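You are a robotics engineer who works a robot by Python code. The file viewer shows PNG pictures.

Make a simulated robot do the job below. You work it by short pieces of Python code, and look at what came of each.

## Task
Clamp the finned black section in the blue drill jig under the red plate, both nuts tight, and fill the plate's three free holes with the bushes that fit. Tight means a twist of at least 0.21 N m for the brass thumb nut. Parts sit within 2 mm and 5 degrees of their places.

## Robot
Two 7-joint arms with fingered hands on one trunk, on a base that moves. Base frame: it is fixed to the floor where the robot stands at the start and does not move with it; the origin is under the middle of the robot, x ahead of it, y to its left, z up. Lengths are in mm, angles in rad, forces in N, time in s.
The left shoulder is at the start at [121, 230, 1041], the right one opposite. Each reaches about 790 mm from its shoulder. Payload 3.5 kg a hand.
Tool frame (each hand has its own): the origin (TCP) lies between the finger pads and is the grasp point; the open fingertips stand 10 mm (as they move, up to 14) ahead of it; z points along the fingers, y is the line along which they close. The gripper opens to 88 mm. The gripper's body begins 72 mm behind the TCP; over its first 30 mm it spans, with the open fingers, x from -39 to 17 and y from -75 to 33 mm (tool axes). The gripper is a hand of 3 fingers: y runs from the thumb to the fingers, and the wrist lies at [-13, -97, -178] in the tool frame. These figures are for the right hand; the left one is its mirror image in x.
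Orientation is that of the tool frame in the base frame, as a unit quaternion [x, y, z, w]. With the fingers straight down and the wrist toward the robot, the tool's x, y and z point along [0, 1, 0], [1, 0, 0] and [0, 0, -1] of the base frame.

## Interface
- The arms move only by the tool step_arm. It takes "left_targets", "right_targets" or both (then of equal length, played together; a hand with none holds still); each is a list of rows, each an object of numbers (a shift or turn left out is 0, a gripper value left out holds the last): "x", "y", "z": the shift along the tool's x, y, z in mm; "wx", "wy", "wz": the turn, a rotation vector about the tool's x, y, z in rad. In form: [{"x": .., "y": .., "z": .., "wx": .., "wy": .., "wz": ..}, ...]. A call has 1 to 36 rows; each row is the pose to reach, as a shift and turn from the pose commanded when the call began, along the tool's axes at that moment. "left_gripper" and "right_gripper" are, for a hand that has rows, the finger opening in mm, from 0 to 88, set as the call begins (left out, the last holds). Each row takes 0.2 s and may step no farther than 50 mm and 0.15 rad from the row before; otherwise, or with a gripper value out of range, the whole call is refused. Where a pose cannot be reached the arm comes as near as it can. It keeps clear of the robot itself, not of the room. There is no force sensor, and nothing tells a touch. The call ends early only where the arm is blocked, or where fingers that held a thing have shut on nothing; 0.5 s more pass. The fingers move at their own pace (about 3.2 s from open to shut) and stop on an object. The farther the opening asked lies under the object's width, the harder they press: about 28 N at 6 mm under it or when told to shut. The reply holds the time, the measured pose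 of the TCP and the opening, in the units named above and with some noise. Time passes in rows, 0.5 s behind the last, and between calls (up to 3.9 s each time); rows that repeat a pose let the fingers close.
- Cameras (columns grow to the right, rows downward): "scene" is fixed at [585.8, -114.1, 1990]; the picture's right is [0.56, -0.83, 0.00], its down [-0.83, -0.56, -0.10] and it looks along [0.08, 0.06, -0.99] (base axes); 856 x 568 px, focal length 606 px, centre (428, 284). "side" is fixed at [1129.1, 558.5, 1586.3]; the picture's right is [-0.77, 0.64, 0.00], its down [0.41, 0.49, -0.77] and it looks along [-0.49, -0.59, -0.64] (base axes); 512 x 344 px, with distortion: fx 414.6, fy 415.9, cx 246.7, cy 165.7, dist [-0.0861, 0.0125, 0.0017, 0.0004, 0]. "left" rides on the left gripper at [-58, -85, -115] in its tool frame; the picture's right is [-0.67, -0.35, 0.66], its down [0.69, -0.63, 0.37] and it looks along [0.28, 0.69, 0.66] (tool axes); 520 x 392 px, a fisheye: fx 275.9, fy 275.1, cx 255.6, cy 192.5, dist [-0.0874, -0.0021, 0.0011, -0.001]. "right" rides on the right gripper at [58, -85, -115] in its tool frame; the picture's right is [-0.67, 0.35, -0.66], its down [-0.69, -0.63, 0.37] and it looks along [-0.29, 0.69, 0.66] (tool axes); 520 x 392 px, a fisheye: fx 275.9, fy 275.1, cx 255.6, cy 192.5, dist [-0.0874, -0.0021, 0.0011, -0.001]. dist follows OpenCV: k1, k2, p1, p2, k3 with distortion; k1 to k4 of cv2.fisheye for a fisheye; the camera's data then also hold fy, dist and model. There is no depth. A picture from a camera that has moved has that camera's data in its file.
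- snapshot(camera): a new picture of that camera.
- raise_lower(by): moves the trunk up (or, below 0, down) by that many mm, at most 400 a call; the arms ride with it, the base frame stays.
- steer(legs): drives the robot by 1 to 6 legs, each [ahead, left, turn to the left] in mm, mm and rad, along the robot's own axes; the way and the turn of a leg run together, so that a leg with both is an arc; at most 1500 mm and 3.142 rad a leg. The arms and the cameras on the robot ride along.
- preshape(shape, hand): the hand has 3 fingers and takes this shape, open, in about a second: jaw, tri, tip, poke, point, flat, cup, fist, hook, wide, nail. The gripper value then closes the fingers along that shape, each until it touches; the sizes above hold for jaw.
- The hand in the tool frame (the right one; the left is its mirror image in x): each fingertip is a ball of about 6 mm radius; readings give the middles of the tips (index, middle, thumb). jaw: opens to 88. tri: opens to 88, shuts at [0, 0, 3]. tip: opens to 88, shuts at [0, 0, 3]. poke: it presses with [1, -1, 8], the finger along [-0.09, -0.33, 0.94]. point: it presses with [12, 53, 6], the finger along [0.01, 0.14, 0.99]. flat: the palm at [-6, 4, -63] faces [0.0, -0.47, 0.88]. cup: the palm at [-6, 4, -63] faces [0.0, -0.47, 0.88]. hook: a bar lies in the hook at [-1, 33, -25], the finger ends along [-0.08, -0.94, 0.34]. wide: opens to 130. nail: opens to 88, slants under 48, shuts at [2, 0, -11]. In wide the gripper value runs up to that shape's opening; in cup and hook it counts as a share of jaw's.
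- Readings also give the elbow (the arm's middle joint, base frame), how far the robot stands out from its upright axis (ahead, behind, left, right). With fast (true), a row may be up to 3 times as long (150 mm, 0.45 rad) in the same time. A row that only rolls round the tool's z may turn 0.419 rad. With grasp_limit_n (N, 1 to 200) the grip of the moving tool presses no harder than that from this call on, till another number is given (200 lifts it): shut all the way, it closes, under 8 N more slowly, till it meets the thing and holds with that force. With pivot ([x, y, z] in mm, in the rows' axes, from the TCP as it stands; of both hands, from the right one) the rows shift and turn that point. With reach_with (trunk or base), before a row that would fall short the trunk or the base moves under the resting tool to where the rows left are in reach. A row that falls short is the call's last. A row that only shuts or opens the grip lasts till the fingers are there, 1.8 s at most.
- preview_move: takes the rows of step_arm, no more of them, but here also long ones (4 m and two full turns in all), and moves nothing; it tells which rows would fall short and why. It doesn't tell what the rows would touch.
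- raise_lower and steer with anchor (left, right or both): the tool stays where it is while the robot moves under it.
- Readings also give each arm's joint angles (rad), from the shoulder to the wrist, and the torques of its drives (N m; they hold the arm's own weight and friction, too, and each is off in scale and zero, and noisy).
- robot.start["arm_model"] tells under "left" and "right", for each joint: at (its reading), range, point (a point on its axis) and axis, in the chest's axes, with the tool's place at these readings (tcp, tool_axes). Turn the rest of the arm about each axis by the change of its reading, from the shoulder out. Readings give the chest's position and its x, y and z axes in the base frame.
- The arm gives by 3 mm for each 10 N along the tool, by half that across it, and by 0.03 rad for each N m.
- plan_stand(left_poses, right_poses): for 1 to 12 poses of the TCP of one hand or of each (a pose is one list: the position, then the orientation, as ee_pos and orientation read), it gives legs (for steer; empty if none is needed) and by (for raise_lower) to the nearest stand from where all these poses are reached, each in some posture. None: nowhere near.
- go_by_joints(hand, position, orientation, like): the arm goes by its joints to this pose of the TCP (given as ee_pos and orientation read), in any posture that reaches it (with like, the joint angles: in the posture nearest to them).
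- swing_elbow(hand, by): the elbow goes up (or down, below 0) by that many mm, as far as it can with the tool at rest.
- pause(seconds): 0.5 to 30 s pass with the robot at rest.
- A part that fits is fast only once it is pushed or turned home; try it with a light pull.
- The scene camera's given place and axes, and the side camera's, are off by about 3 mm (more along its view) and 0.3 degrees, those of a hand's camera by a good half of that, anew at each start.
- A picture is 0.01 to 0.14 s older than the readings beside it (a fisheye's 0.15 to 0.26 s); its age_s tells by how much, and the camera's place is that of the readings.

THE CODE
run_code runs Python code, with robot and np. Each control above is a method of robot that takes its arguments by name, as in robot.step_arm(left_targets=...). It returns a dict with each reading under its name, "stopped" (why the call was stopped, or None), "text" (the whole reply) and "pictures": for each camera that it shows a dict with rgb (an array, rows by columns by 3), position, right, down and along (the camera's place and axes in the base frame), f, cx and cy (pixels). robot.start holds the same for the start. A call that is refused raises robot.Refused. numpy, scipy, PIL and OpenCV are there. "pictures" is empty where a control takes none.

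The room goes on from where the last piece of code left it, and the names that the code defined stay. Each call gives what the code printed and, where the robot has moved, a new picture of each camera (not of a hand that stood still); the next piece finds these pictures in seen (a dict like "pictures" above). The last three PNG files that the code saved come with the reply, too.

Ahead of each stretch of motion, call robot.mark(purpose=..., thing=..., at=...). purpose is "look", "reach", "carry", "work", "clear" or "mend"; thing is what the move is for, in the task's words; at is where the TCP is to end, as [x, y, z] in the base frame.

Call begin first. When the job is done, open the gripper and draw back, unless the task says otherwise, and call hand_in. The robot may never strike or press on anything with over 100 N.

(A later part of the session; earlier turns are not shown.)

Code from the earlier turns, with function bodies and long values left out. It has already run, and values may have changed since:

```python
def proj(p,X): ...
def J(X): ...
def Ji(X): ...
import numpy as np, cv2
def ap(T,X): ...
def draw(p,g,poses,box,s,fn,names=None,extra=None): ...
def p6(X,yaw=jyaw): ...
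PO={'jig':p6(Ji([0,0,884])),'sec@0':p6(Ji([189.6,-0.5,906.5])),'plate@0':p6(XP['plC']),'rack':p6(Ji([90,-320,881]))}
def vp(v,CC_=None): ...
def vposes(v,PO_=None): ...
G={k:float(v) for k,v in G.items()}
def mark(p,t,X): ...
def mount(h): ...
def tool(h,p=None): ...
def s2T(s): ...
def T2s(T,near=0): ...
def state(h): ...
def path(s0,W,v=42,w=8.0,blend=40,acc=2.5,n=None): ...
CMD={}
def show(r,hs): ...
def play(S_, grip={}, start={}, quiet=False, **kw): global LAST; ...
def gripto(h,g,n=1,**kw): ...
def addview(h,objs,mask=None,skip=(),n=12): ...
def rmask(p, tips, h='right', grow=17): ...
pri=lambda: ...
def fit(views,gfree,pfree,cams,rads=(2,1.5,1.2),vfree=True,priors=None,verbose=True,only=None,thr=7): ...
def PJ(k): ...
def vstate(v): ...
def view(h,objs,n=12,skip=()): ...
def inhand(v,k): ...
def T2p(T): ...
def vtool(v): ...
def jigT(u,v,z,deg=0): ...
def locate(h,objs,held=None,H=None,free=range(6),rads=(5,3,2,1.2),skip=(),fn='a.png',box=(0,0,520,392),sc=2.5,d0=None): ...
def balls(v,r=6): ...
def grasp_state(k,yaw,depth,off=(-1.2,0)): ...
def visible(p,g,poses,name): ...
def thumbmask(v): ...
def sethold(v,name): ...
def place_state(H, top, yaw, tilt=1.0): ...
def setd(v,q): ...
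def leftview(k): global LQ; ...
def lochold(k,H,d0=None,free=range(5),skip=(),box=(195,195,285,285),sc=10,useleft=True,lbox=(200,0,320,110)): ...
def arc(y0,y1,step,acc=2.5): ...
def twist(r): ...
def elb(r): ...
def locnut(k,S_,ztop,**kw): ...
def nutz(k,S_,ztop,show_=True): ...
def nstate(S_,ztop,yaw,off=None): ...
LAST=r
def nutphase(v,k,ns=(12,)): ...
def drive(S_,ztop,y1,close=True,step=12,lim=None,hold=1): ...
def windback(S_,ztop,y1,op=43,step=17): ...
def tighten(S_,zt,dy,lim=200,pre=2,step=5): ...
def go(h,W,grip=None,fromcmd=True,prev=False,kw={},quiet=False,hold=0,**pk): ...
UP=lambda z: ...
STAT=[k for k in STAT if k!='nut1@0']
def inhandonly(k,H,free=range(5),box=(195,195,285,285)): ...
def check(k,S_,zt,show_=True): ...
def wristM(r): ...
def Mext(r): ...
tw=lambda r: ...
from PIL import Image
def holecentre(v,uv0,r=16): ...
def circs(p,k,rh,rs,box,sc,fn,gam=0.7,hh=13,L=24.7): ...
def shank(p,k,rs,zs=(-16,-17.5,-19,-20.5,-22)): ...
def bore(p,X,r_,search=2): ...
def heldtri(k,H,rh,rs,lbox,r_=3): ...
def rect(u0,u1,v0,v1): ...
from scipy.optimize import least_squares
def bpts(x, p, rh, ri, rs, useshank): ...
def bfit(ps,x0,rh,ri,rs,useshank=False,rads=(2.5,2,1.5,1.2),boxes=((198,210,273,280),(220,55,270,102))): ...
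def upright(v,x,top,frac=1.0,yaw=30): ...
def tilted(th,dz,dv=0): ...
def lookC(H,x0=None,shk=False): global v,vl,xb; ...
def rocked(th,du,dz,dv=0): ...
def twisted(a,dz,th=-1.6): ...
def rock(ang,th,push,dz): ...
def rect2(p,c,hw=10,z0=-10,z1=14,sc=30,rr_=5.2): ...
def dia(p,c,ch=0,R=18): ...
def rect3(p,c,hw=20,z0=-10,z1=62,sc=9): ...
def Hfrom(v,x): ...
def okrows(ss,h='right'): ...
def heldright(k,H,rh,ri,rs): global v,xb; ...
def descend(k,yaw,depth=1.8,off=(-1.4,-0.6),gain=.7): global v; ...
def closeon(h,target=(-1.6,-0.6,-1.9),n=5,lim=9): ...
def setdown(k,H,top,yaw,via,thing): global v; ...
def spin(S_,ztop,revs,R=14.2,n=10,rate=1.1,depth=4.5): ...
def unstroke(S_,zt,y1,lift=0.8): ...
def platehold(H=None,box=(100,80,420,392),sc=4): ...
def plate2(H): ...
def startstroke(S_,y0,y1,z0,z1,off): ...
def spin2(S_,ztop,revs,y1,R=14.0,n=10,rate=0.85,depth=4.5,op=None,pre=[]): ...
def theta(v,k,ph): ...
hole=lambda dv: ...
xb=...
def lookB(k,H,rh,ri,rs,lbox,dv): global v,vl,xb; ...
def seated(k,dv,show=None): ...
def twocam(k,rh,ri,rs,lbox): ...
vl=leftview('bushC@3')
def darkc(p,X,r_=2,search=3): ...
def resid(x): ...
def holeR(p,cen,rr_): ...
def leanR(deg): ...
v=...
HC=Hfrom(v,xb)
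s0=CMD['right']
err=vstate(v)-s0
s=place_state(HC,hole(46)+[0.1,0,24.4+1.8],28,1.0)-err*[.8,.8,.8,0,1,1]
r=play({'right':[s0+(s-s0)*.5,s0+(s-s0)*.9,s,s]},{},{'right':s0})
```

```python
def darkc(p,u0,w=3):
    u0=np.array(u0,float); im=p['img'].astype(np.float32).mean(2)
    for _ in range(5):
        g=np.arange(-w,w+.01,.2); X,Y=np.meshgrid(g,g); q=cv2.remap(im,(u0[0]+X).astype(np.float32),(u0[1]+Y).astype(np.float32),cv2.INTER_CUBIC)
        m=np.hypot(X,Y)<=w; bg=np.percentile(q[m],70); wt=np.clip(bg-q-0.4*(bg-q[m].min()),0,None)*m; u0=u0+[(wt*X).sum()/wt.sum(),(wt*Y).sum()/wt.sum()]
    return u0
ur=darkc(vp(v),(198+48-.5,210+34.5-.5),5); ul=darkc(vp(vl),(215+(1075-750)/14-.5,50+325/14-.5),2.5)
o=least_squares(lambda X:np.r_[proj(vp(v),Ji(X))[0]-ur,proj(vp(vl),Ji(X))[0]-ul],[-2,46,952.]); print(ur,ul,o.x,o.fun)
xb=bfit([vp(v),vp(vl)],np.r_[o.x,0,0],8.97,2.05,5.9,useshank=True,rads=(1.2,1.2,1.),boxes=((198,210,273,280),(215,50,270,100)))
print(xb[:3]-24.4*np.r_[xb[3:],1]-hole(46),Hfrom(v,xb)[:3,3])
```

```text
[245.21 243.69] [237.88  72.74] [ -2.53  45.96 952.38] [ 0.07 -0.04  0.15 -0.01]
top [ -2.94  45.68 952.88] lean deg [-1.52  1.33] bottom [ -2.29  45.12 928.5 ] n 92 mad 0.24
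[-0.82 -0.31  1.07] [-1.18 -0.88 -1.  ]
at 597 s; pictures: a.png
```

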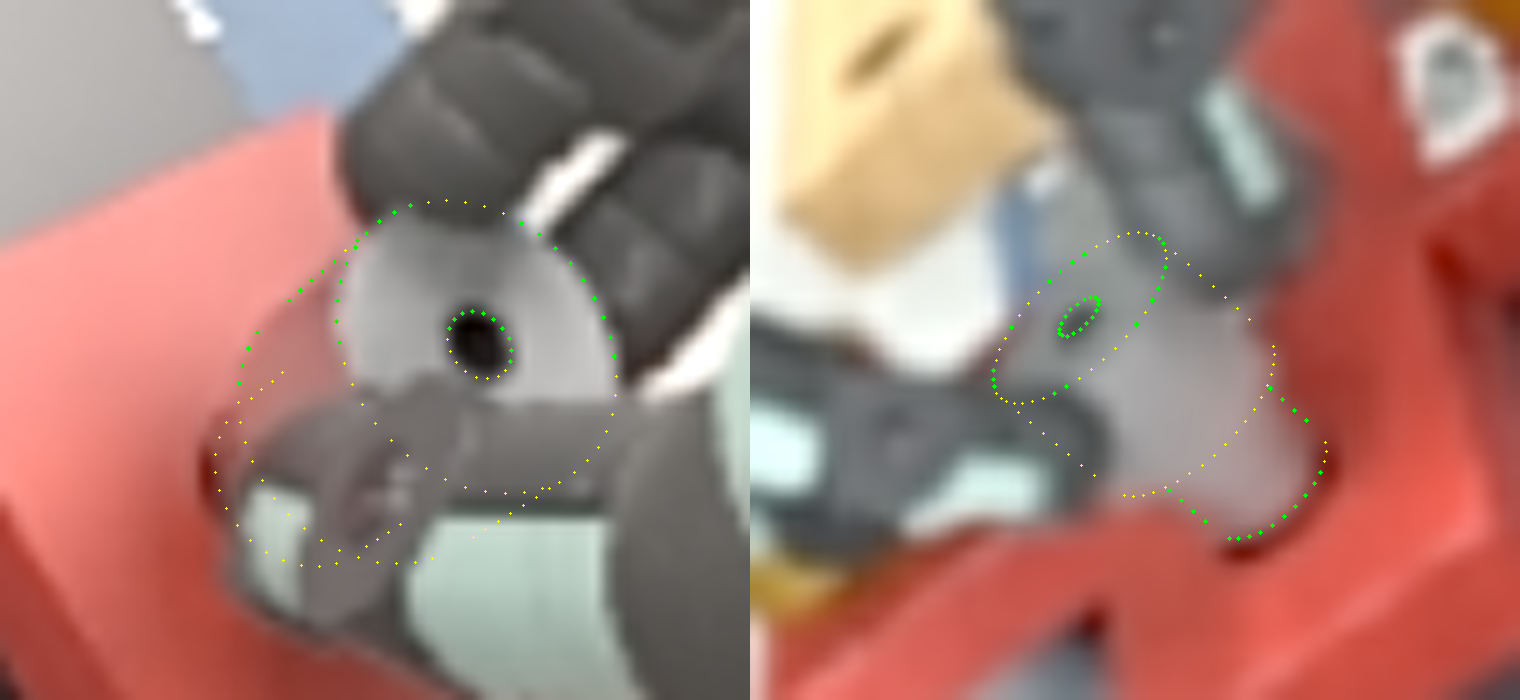

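```python
s0=CMD['right']; d_=np.array([0.55,0.0,0,0,0,0])
mark('work','bush for the left hole',Ji(hole(46)+[0,0,13]))
r=play({'right':[s0+d_*.8+UP(-.9),s0+d_+UP(-2.2),s0+d_+UP(-3.8),s0+d_+UP(-5.2),s0+d_+UP(-5.4)]},{},{'right':s0}); print(Mext(r))
e=lookB('bushC@1',HC,8.97,2.05,5.9,(215,50,270,100),46)
```

```text
t 598.2 stopped None ["right joints allow a turn about the tool's z of: [0.698, -5.76]"]
right at [ -3.07  46.6  946.46  27.88   9.75   2.8 ] cmd [ -3.55  47.83 946.3   28.     9.7    2.57] open 10.1 [[4.9, 9.9, 2.5], [-9.4, 11.7, 2.9], [-0.4, -12.7, 1.9]] 
  q [1.325, 0.953, -1.866, 2.206, 0.6, -1.206, 2.363] tau [9.8, 3.47, 4.57, 0.93, -0.36, -0.02, 0.02]
[ 0.01  0.13 -0.14]
by the grip: top [ -1.63  44.9  946.37] vstate-cmd [ 1.1  -1.58 -0.   -0.2   0.03  0.17]
top [ -2.08  44.78 946.84] lean deg [-0.11  0.94] bottom [ -2.03  44.37 922.45] n 94 mad 0.20
bottom - hole [-0.56 -1.06 -4.97] in hand [-1.36 -0.34 -0.8 ]
at 598 s; pictures: scene, right, side, a.png
```

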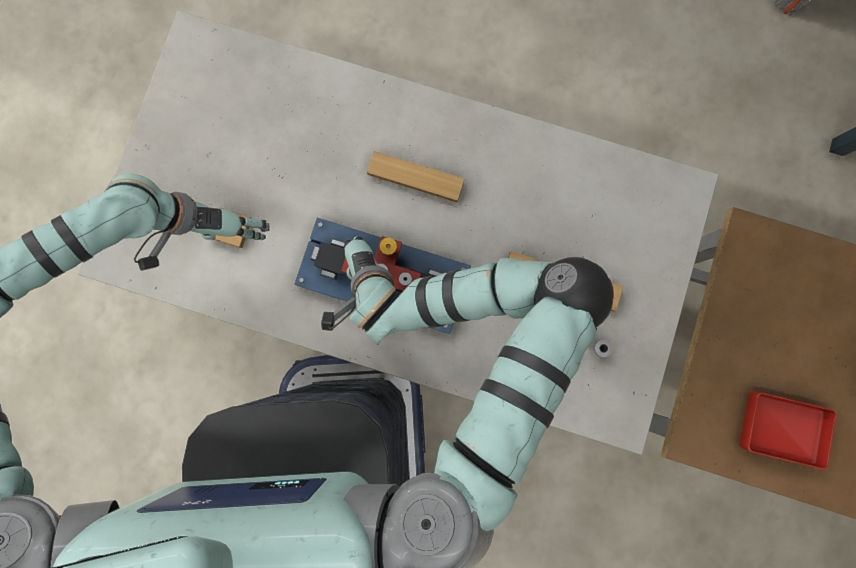

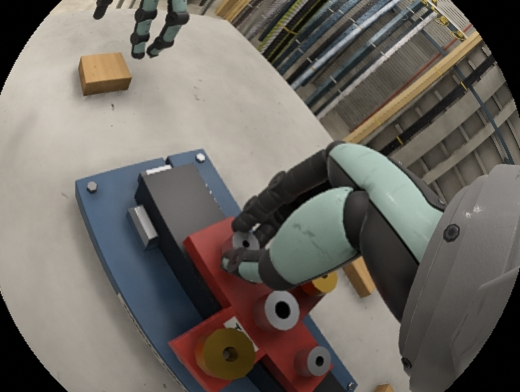

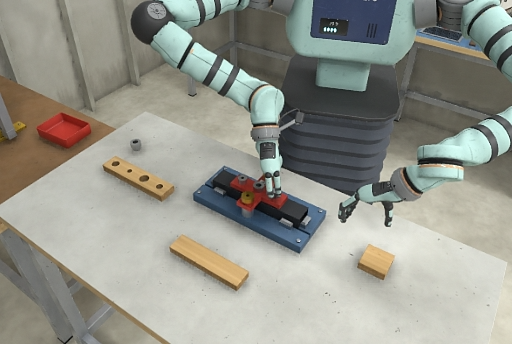

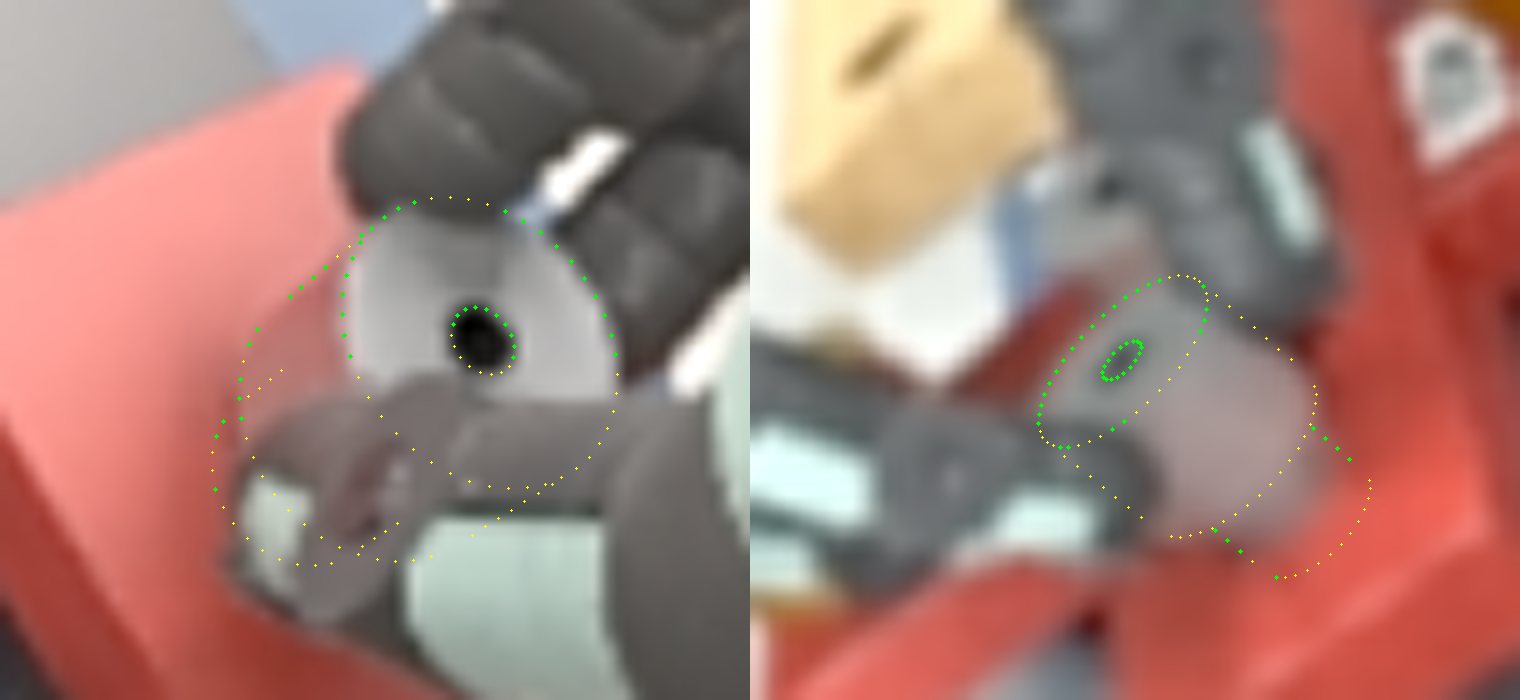

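```python
s0=CMD['right']; d_=np.array([0.3,0.4,0,0,0,0])
r=play({'right':[s0+d_*.6+UP(-2),s0+d_+UP(-4.3),s0+d_+UP(-6.2),s0+d_+UP(-7.3),s0+d_+UP(-7.5)]},{},{'right':s0}); print(Mext(r))
seated('bushC@2',46); vl=leftview('bushC@2')
xb=twocam('bushC@2',8.97,2.05,5.9,(215,52,270,102))
```

```text
t 599.2 stopped None ["right joints allow a turn about the tool's z of: [0.698, -5.76]"]
right at [ -2.58  47.47 939.48  27.8    9.66   2.82] cmd [ -3.25  48.23 938.8   28.     9.7    2.57] open 10.1 [[4.9, 9.9, 2.5], [-9.4, 11.7, 2.9], [-0.4, -12.7, 1.9]] 
  q [1.309, 0.942, -1.864, 2.19, 0.586, -1.203, 2.363] tau [10.18, 3.8, 4.34, 0.98, -0.34, 0.0, 0.05]
[ 0.02  0.15 -0.12]
bushC@2 top on the hole axis [ -1.47  45.43 940.56]
top [ -0.09  45.34 940.55] lean deg [-10.1    0.88] bottom [  4.14  44.97 916.53] n 79 mad 0.34
at 599 s; pictures: scene, right, side, b.png, a.png
```

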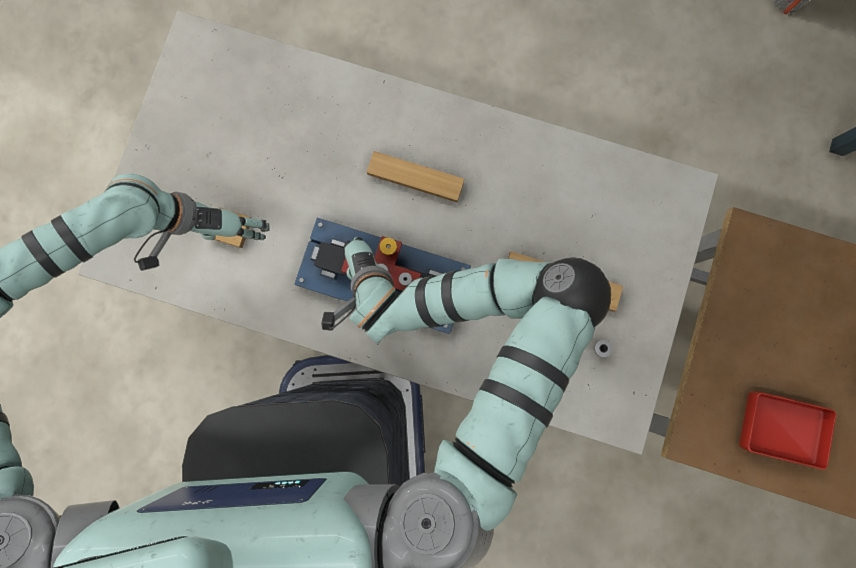

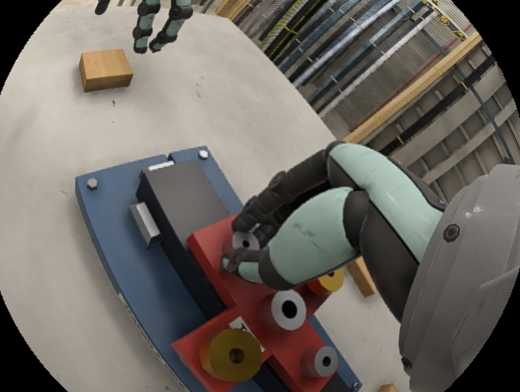

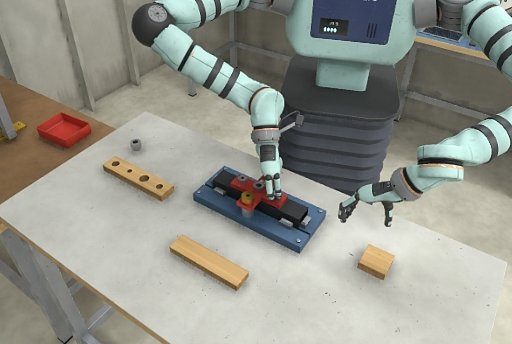

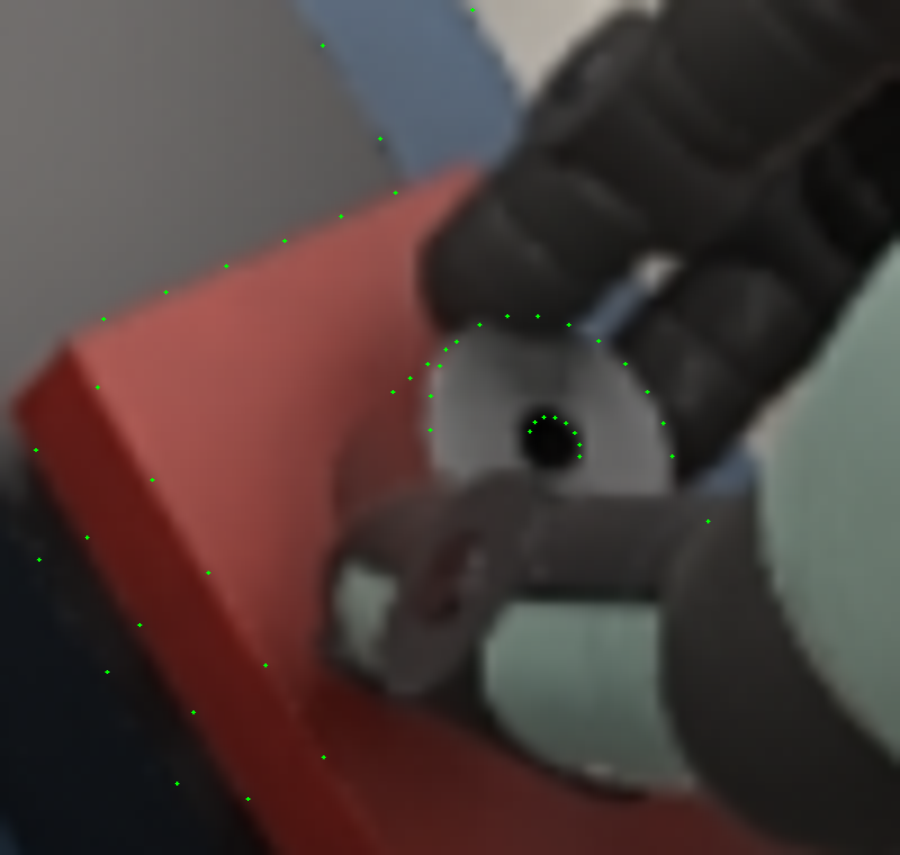

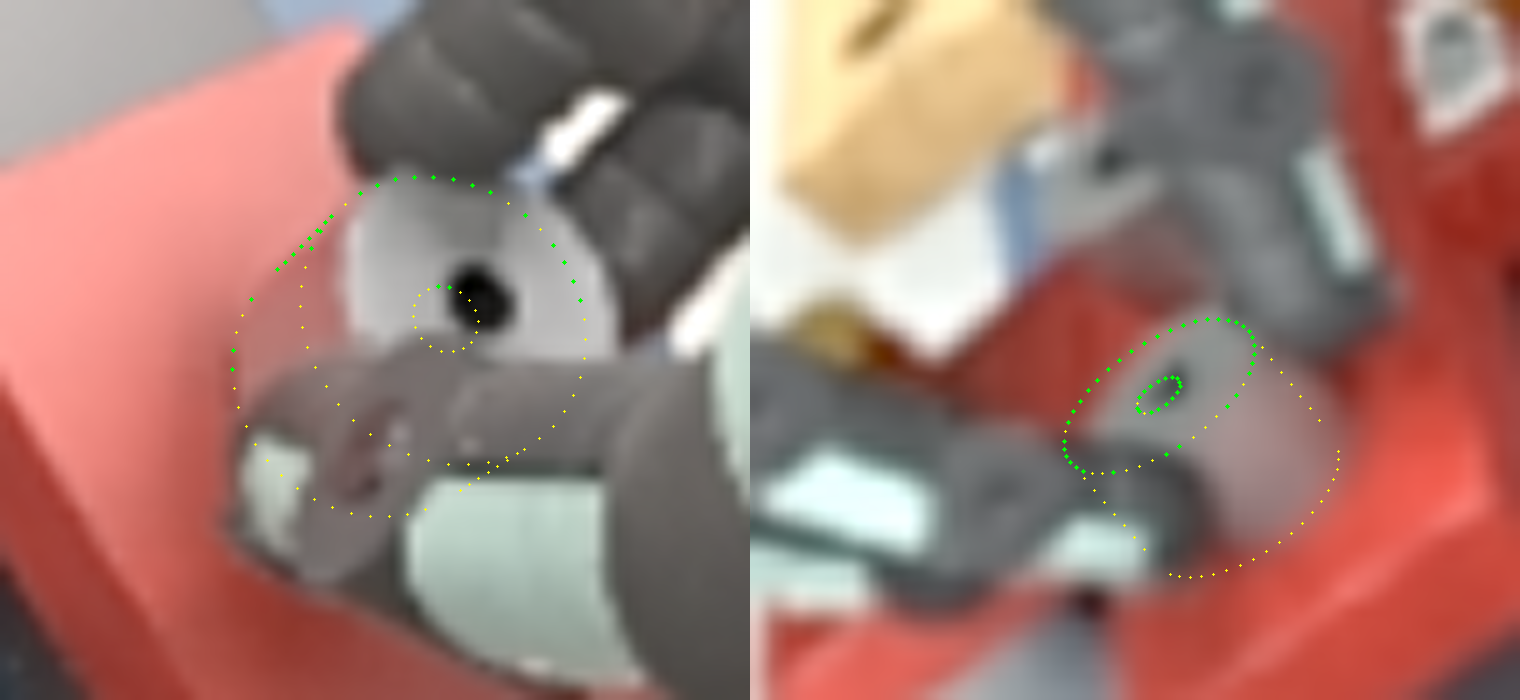

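```python
def boretri(X0):
    ur=darkc(vp(v),proj(vp(v),Ji(X0))[0],5); ul=darkc(vp(vl),proj(vp(vl),Ji(X0))[0],2.5)
    o=least_squares(lambda X:np.r_[proj(vp(v),Ji(X))[0]-ur,proj(vp(vl),Ji(X))[0]-ul],X0); print(ur,ul,o.x,o.fun); return o.x
boretri(np.array([*hole(46)[:2],940.5])); print(vstate(v), vstate(v)-CMD['right'])
```

```text
[245.39 243.45] [244.71  79.03] [  0.55  45.26 942.15] [-1.1   0.67 -2.44  0.19]
[ -2.44  46.25 946.3   27.8    9.73   2.73] [ 0.8  -1.98  7.5  -0.2   0.03  0.17]
at 599 s; pictures: none, as the robot has not moved
```

```python
PO['bushC@2']=p6(Ji([*hole(46)[:2],940.5]))
v=view('right',STAT+['bushC@2']); sethold(v,'bushC'); fit([v],[],{},[],rads=(5,3,2,1.5,1.2),only=STAT,verbose=False)
boretri(np.array([*hole(46)[:2],940.5])); print(vstate(v), vstate(v)-CMD['right'])
xb=twocam('bushC@2',8.97,2.05,5.9,(215,52,270,102))
print('tips J',J(ap(vtool(v),v['tips'])))
for k in STAT: print(k,PJ(k))
```

```text
[245.42 243.41] [244.71  79.03] [ -1.82  45.86 940.67] [ 0.03 -0.02  0.08 -0.01]
[ -2.14  47.11 940.26  27.76   9.67   2.79] [ 1.11 -1.13  1.46 -0.24 -0.03  0.22]
top [ -1.65  45.76 940.74] lean deg [1.17 2.08] bottom [ -2.15  44.88 916.36] n 83 mad 0.18
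tips J [[  4.25  56.37 938.99]
 [ 12.42  44.83 936.21]
 [-13.3   41.2  937.87]]
jig [ -1.41  -0.57 885.17  -0.04   0.     0.  ]
rack [  88.2  -319.99  881.57   -0.04    0.      0.  ]
bushD@0 [  -8.47 -423.25  885.92   -0.02    0.      0.  ]
sec@2 [  -1.49    0.04  915.37 -179.71    0.      0.  ]
plate@2 [ -1.51  -0.57 927.42 -90.04   0.     0.  ]
nut2@2 [-47.41  -0.53 943.5   -0.02   0.     0.  ]
nut1@2 [ 44.59  -0.6  943.45  -0.02   0.     0.  ]
bushA@2 [ -1.51  -0.57 940.5   -0.02   0.     0.  ]
bushB@2 [ -1.54 -46.57 940.5   -0.02   0.     0.  ]
at 599 s; pictures: a.png
```

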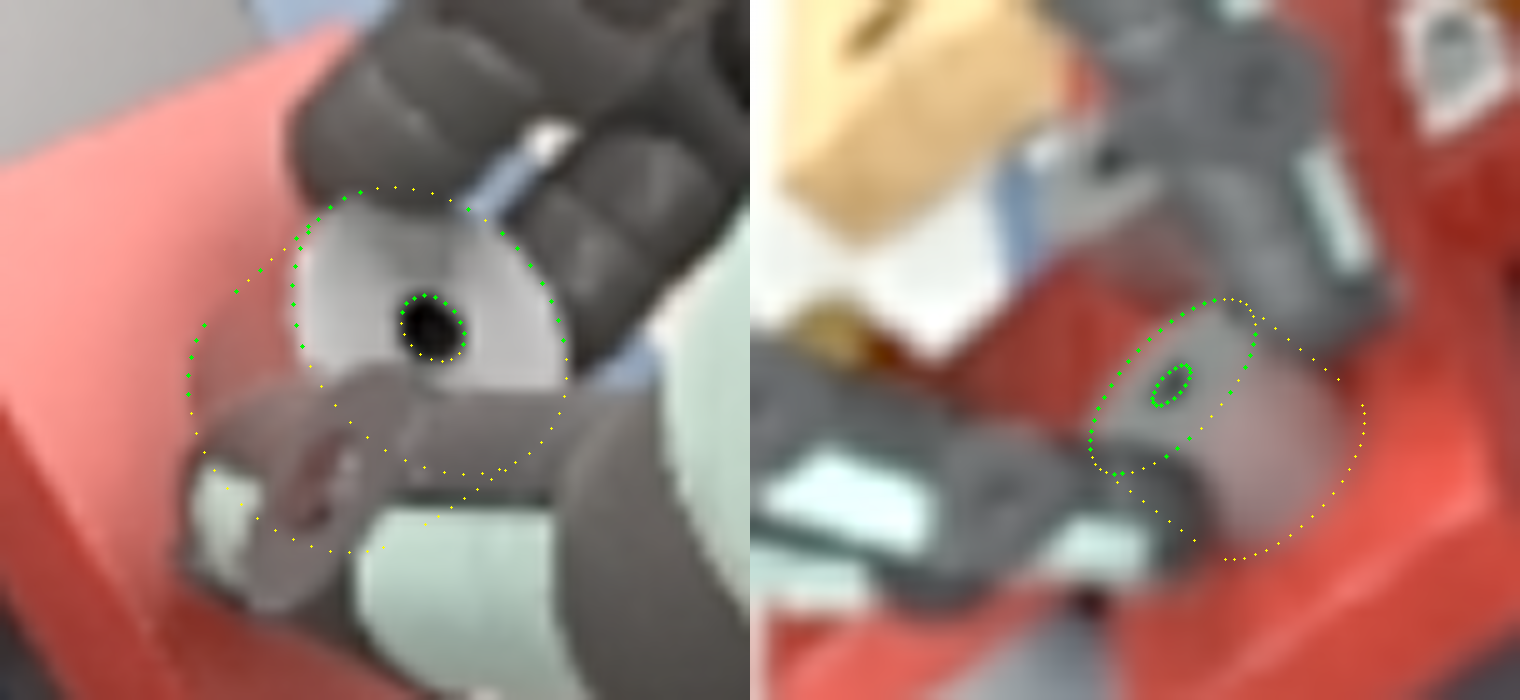

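```python
s0=CMD['right']
mark('clear','bush for the left hole',Ji(s0[:3]+[0,0,40]))
tl=np.array([0,0,0,0,-s0[4],-s0[5]])
ss=[s0,s0,s0,s0+UP(2),s0+UP(10),s0+UP(24)+tl*.2,s0+UP(36)+tl*.45,s0+UP(40)+tl*.5]
r=play({'right':ss},{'right':32},{'right':s0}); print(Mext(r))
v=view('right',STAT+['bushC@2']); sethold(v,'none'); fit([v],[],{},[],rads=(5,3,2,1.5,1.2),only=STAT,verbose=False); vl=leftview('bushC@2')
boretri(np.array([*hole(46)[:2],940.5])); print(vstate(v)-CMD['right'])
xb=twocam('bushC@2',8.97,2.05,5.9,(215,52,270,102))
```

```text
t 602.2 stopped None ["right joints allow a turn about the tool's z of: [0.524, -5.236]"]
right at [ -3.09  47.24 980.5   27.8    4.79   1.3 ] cmd [ -3.25  48.23 978.8   28.     4.85   1.28] open 29.7 [[4.3, 22.4, 4.1], [-9.3, 21.5, 4.0], [-0.2, -22.5, 2.9]] 
  q [1.457, 0.948, -1.869, 2.267, 0.808, -1.314, 2.339] tau [10.53, 3.24, 4.45, 0.46, -0.28, -0.12, 0.0]
[ 0.05 -0.03 -0.04]
[214.39 259.14] [244.26  79.06] [ -1.47  45.7  940.44] [ 0.15 -0.09  0.28 -0.06]
[ 0.78 -1.61 -2.01 -0.21  0.33  0.08]
top [ -1.58  45.73 940.65] lean deg [-0.83  0.61] bottom [ -1.22  45.47 916.26] n 130 mad 0.11
at 602 s; pictures: scene, right, side, a.png
```

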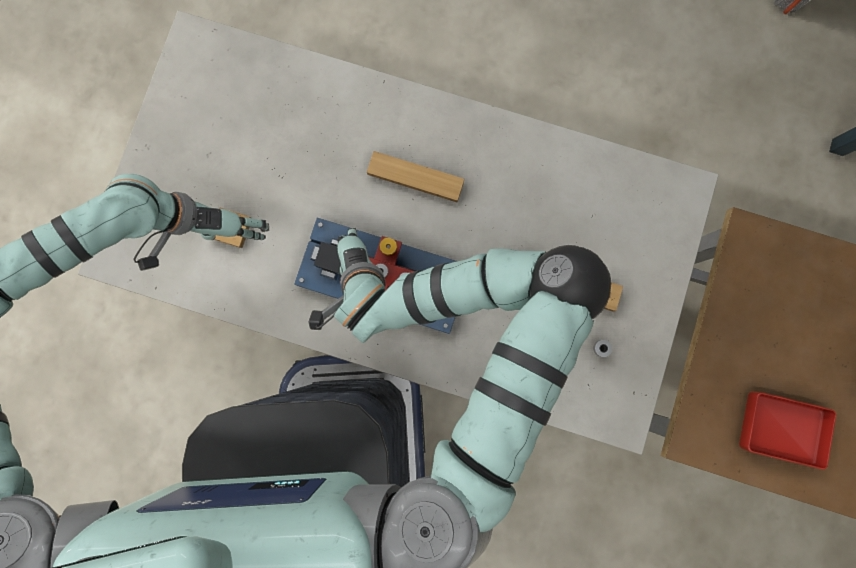

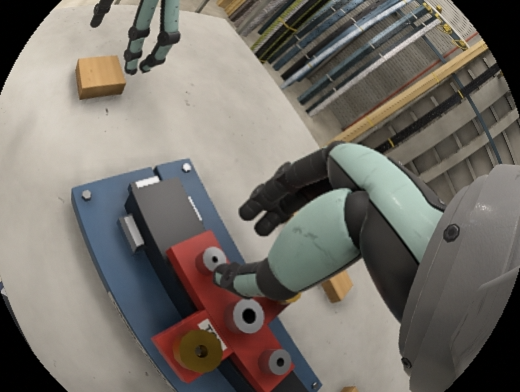

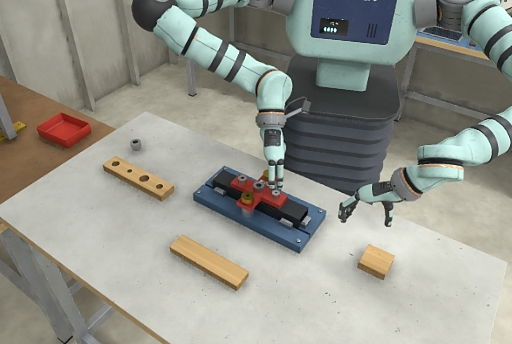

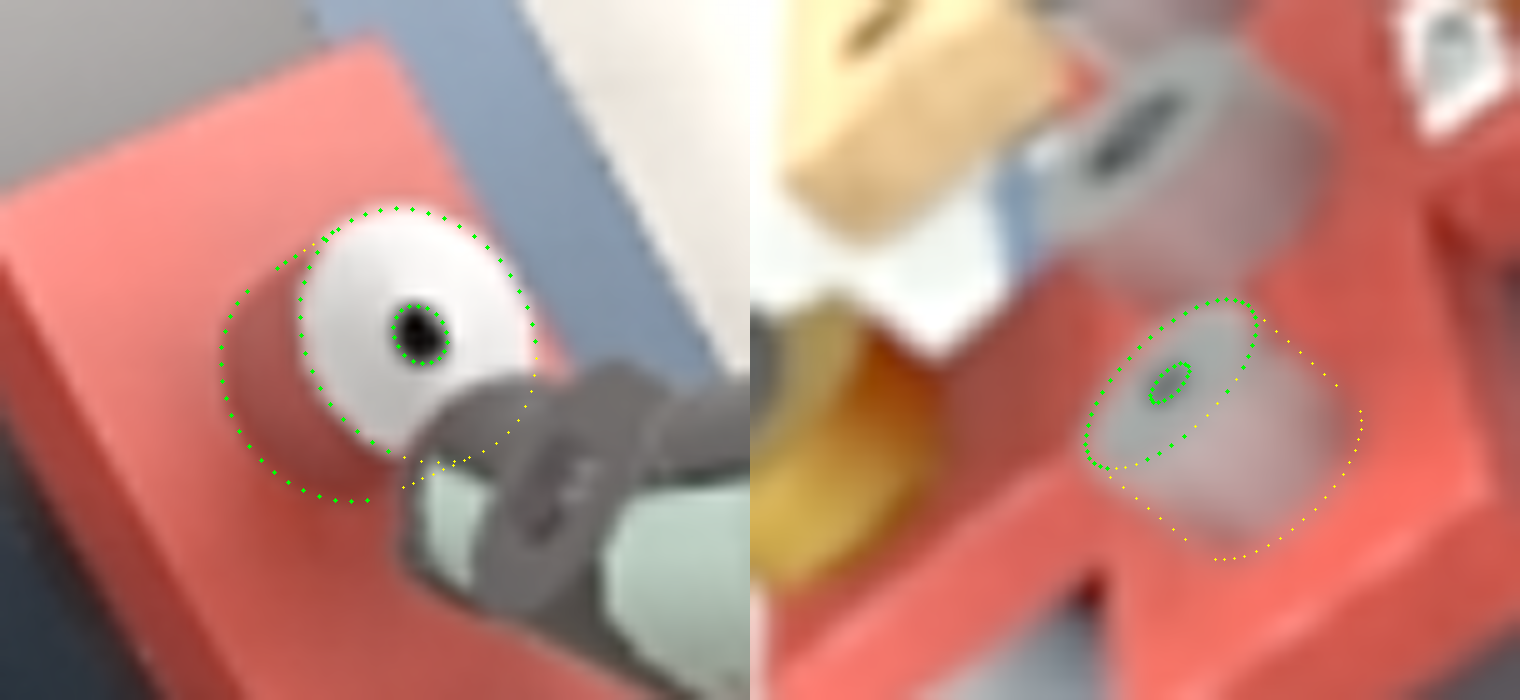

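```python
STAT.append('bushC@2')
import copy
PO_bak=copy.deepcopy(PO)
for dv in (0,-46):
    X0=np.array([*hole(dv)[:2],940.5]); 
    print(dv, end=' '); 
    ur=darkc(vp(v),proj(vp(v),Ji(X0))[0],9 if dv==0 else 6); ul=darkc(vp(vl),proj(vp(vl),Ji(X0))[0],4.5 if dv==0 else 2.5)
    o=least_squares(lambda X:np.r_[proj(vp(v),Ji(X))[0]-ur,proj(vp(vl),Ji(X))[0]-ul],X0); print(o.x,o.x-X0,o.fun)
draw(vp(v),G,vposes(v),(60,140,340,392),4,'b.png')
draw(vp(vl),G,vposes(vl),(170,10,340,170),6,'c.png')
print(LAST['text'][-900:])
```

```text
0 [ -0.74  -0.51 940.02] [ 0.76  0.06 -0.48] [ 0.2  -0.14  0.43 -0.09]
-46 [ -2.05 -45.5  941.25] [-0.51  1.07  0.75] [-0.57  0.45 -1.31  0.29]
8.7, 44.1, 2.8], [0.4, -45.1, 1.4]]
left_joint angles: [1.124, 0.831, -1.325, 1.578, 2.066, -0.958, -0.586]
left_joint torques: [13.74, 4.66, 6.12, 1.56, 0.32, 0.49, 0.05]
left_elbow: [243.7, 417.1, 1218.6]
right_ee_pos: [632.8, 73.8, 978.7]
right_orientation: [0.39, 0.92, 0.026, -0.036]
right_opening: 29.7
right_shape: jaw
right_fingertips: [[4.3, 22.4, 4.1], [-9.3, 21.5, 4.0], [-0.2, -22.5, 2.9]]
right_joint angles: [1.457, 0.948, -1.869, 2.267, 0.808, -1.314, 2.339]
right_joint torques: [10.53, 3.24, 4.45, 0.46, -0.28, -0.12, 0.0]
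right_elbow: [729.0, -206.4, 1304.7]
right joints allow a turn about the tool's z of: [0.524, -5.236]
trunk travel left (down, up): [-358.0, 97.0]
robot x, y, heading: [256.0, -67.8, 0.65]
stands out: [521.0, 260.0, 460.0, 473.0]
chest position: [239.0, -80.4, 1284.2]
chest axes: [[0.7957, 0.605, -0.0289], [-0.6053, 0.796, -0.0001], [0.0229, 0.0176, 0.9996]]
at 602 s; pictures: b.png, c.png
```

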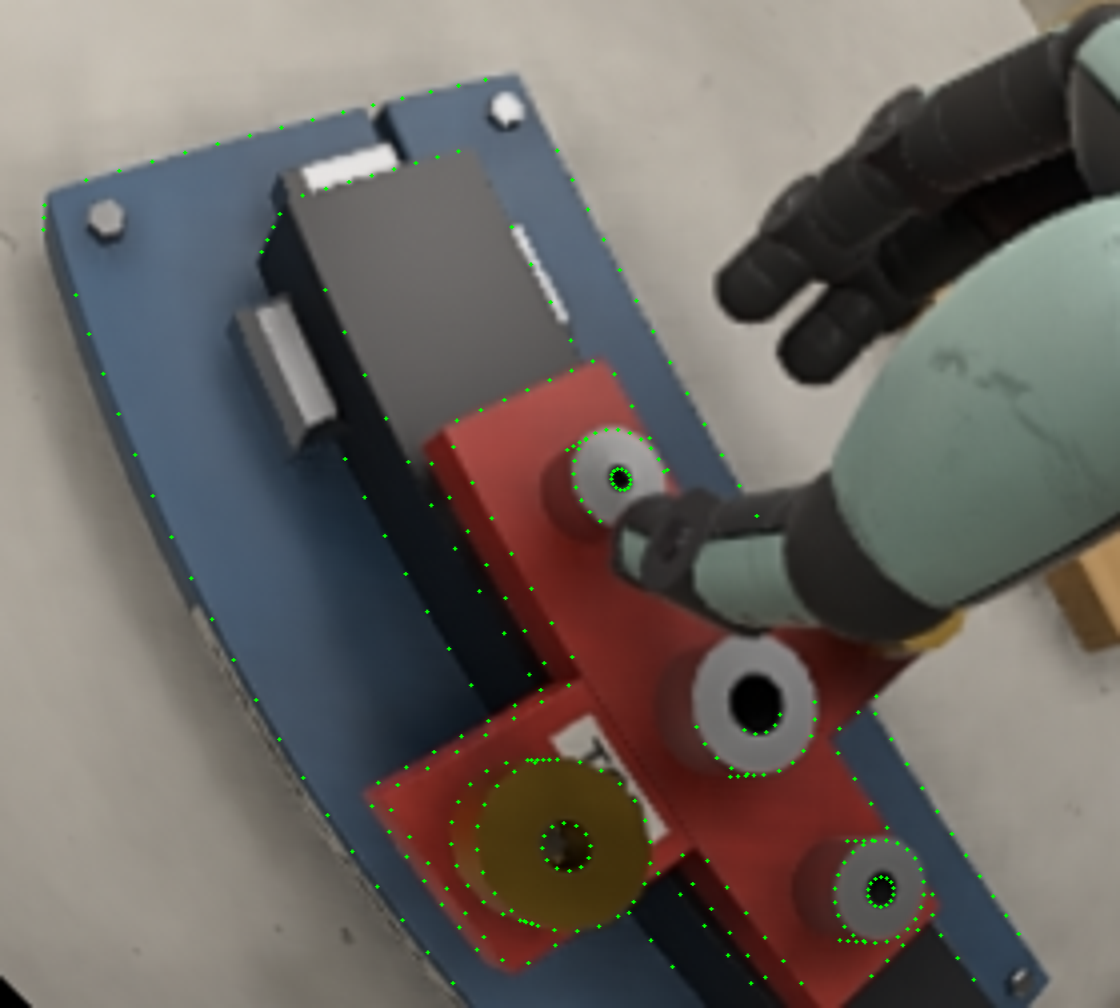

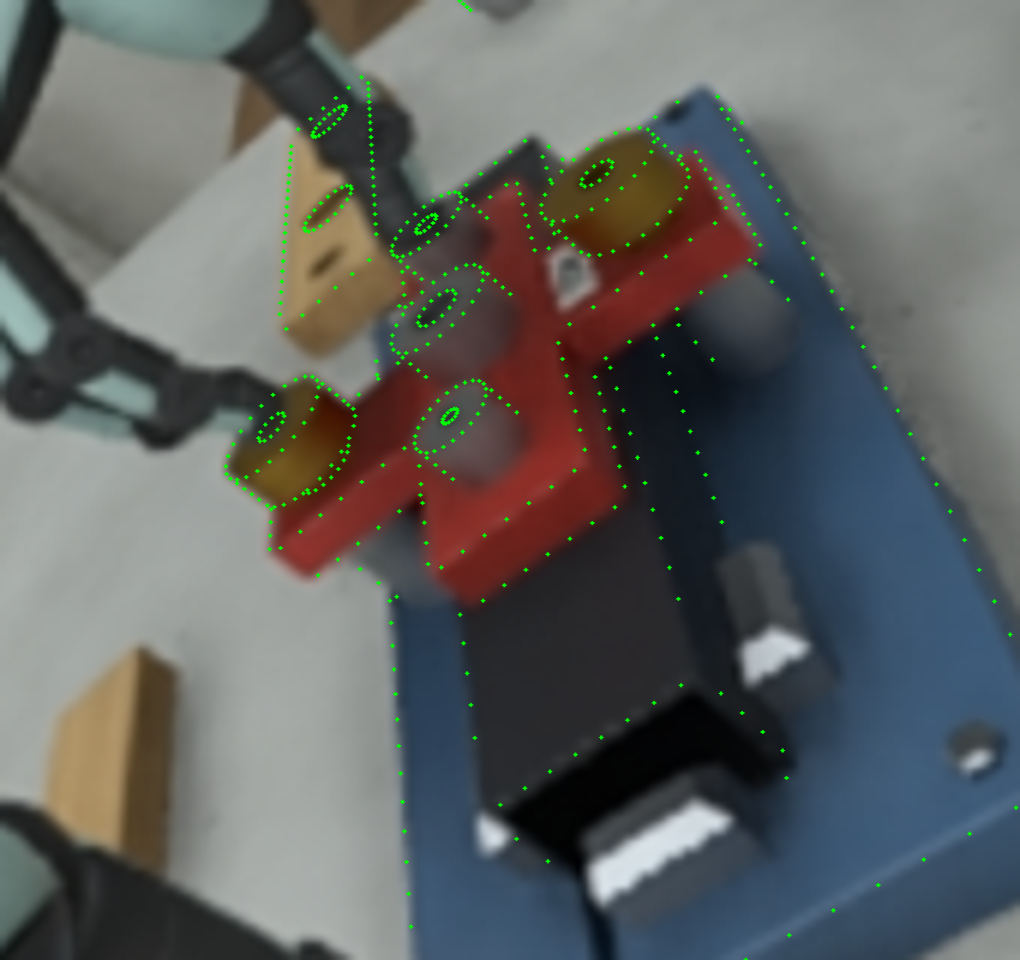

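```python
s0=CMD['right']; s=np.array([-10,-230,1020,28,0,0.])
ss=list(path(s0,[[-4,20,1008,28,2,0.5],s],blend=25)); print(np.round(ss))
mark('clear','drill jig',Ji(s[:3]))
if okrows(ss):
    r=play({'right':ss},{'right':88},{'right':s0})
    ims=[]
    for cam,box in (('scene',(200,130,660,390)),('side',(90,120,420,306))):
        a=np.mean([robot.snapshot(camera=cam)['pictures'][cam]['rgb'] for _ in range(6)],0).astype(np.uint8); b=robot.start['pictures'][cam]['rgb']
        ims.append(np.hstack([cv2.resize(np.ascontiguousarray(x[box[1]:box[3],box[0]:box[2]]),(920,520),interpolation=cv2.INTER_CUBIC) for x in (b,a)]))
    Image.fromarray(np.vstack(ims)).save('a.png')
```

```text
[[  -4.   37.  990.   28.    4.    1.]
 [  -4.   11. 1007.   28.    2.    1.]
 [  -5.  -27. 1010.   28.    2.    0.]
 [  -6.  -66. 1012.   28.    1.    0.]
 [  -7. -105. 1014.   28.    1.    0.]
 [  -8. -144. 1016.   28.    1.    0.]
 [  -9. -183. 1018.   28.    0.    0.]
 [ -10. -214. 1019.   28.    0.    0.]
 [ -10. -230. 1020.   28.    0.    0.]]
every row is in reach
t 606.2 stopped None ["right joints allow a turn about the tool's z of: [0.175, -4.887]"]
right at [  -7.91 -228.64 1022.6    28.02   -0.04    0.2 ] cmd [ -10. -230. 1020.   28.    0.    0.] open 80.7 [[4.9, 49.3, 1.9], [-9.5, 49.9, 2.5], [0.2, -49.6, 0.6]] 
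  q [-0.541, 1.143, 0.325, 2.456, 1.262, -1.274, 0.817] tau [1.25, 7.16, 4.31, 1.7, -0.16, 0.23, 0.06]
at 607 s; pictures: scene, right, side, a.png
```

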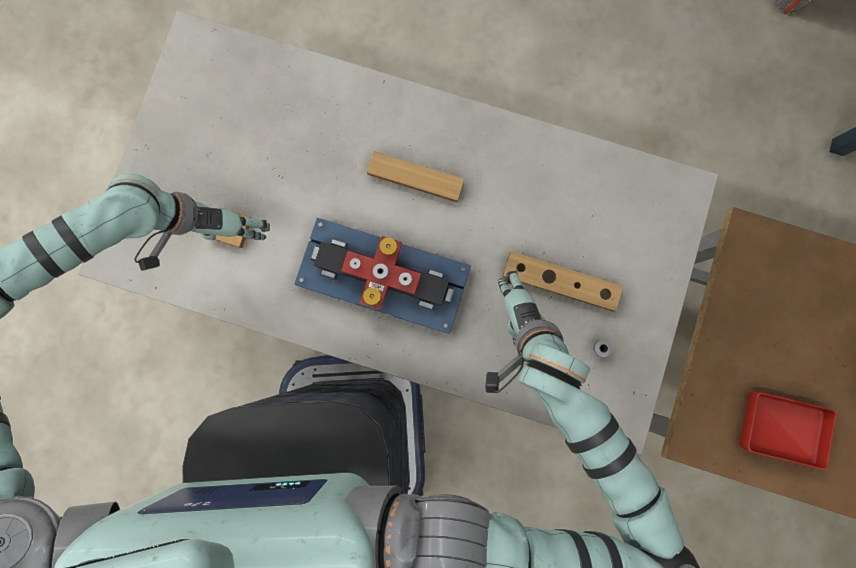

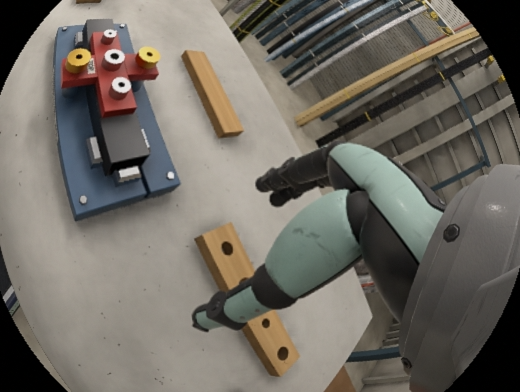

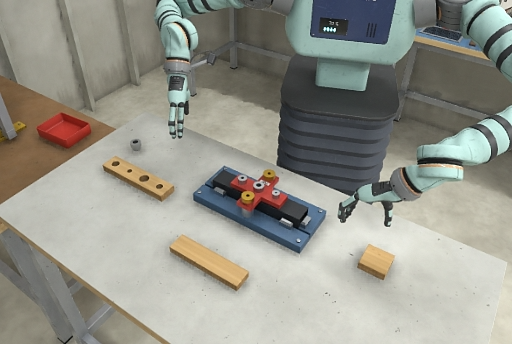

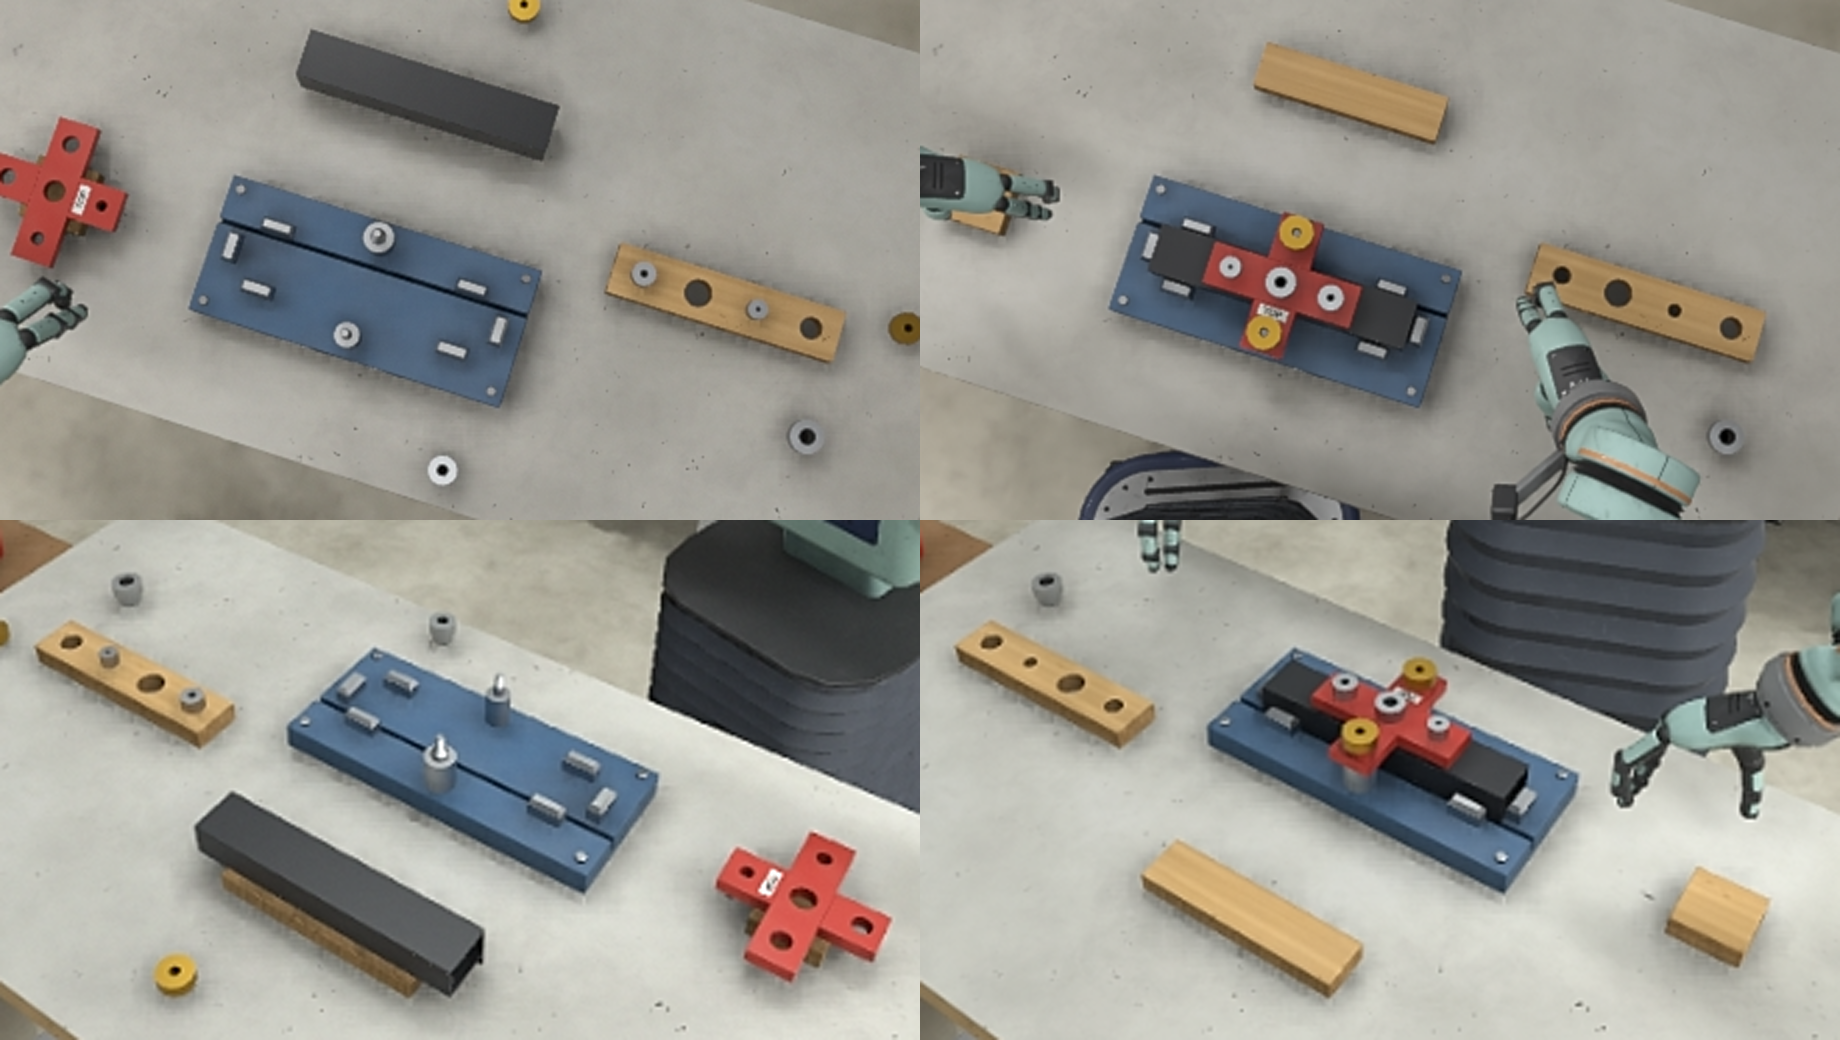

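```python
v=locate('right',STAT,fn=None); sethold(v,'none'); vl=leftview(None)
PO_bak=copy.deepcopy(PO)
for dv,wr,wl in ((46,2.5,2.5),(0,5,4.5),(-46,4,2.5)):
    X0=np.array([*hole(dv)[:2],940.5]); ur=darkc(vp(v),proj(vp(v),Ji(X0))[0],wr); ul=darkc(vp(vl),proj(vp(vl),Ji(X0))[0],wl)
    o=least_squares(lambda X:np.r_[proj(vp(v),Ji(X))[0]-ur,proj(vp(vl),Ji(X))[0]-ul],X0); print(dv,o.x-X0,o.fun)
draw(vp(v),G,vposes(v),(40,10,200,225),5,'b.png')
im=vp(v)['img'][10:225,40:200]; Image.fromarray(cv2.resize((np.clip(im/230.,0,1)**.6*255).astype(np.uint8),None,fx=5,fy=5,interpolation=cv2.INTER_CUBIC)).save('a.png')
```

```text
n 525 mad px 0.197 [0.2]
 d right [-0.03  0.14  0.19  2.15  0.45 -0.79] in J [ 0.09 -0.1  -0.2 ]
vstate [  -8.04 -229.09 1022.25   27.91   -0.08    0.29] cmd [ -10. -230. 1020.   28.    0.    0.]
46 [0.3  0.2  0.05] [ 0.23 -0.06  0.21 -0.05]
0 [ 0.92  0.48 -0.24] [ 0.42 -0.12  0.46 -0.11]
-46 [ 0.8   0.49 -0.03] [ 0.18 -0.06  0.25 -0.06]
at 612 s; pictures: b.png, a.png
```

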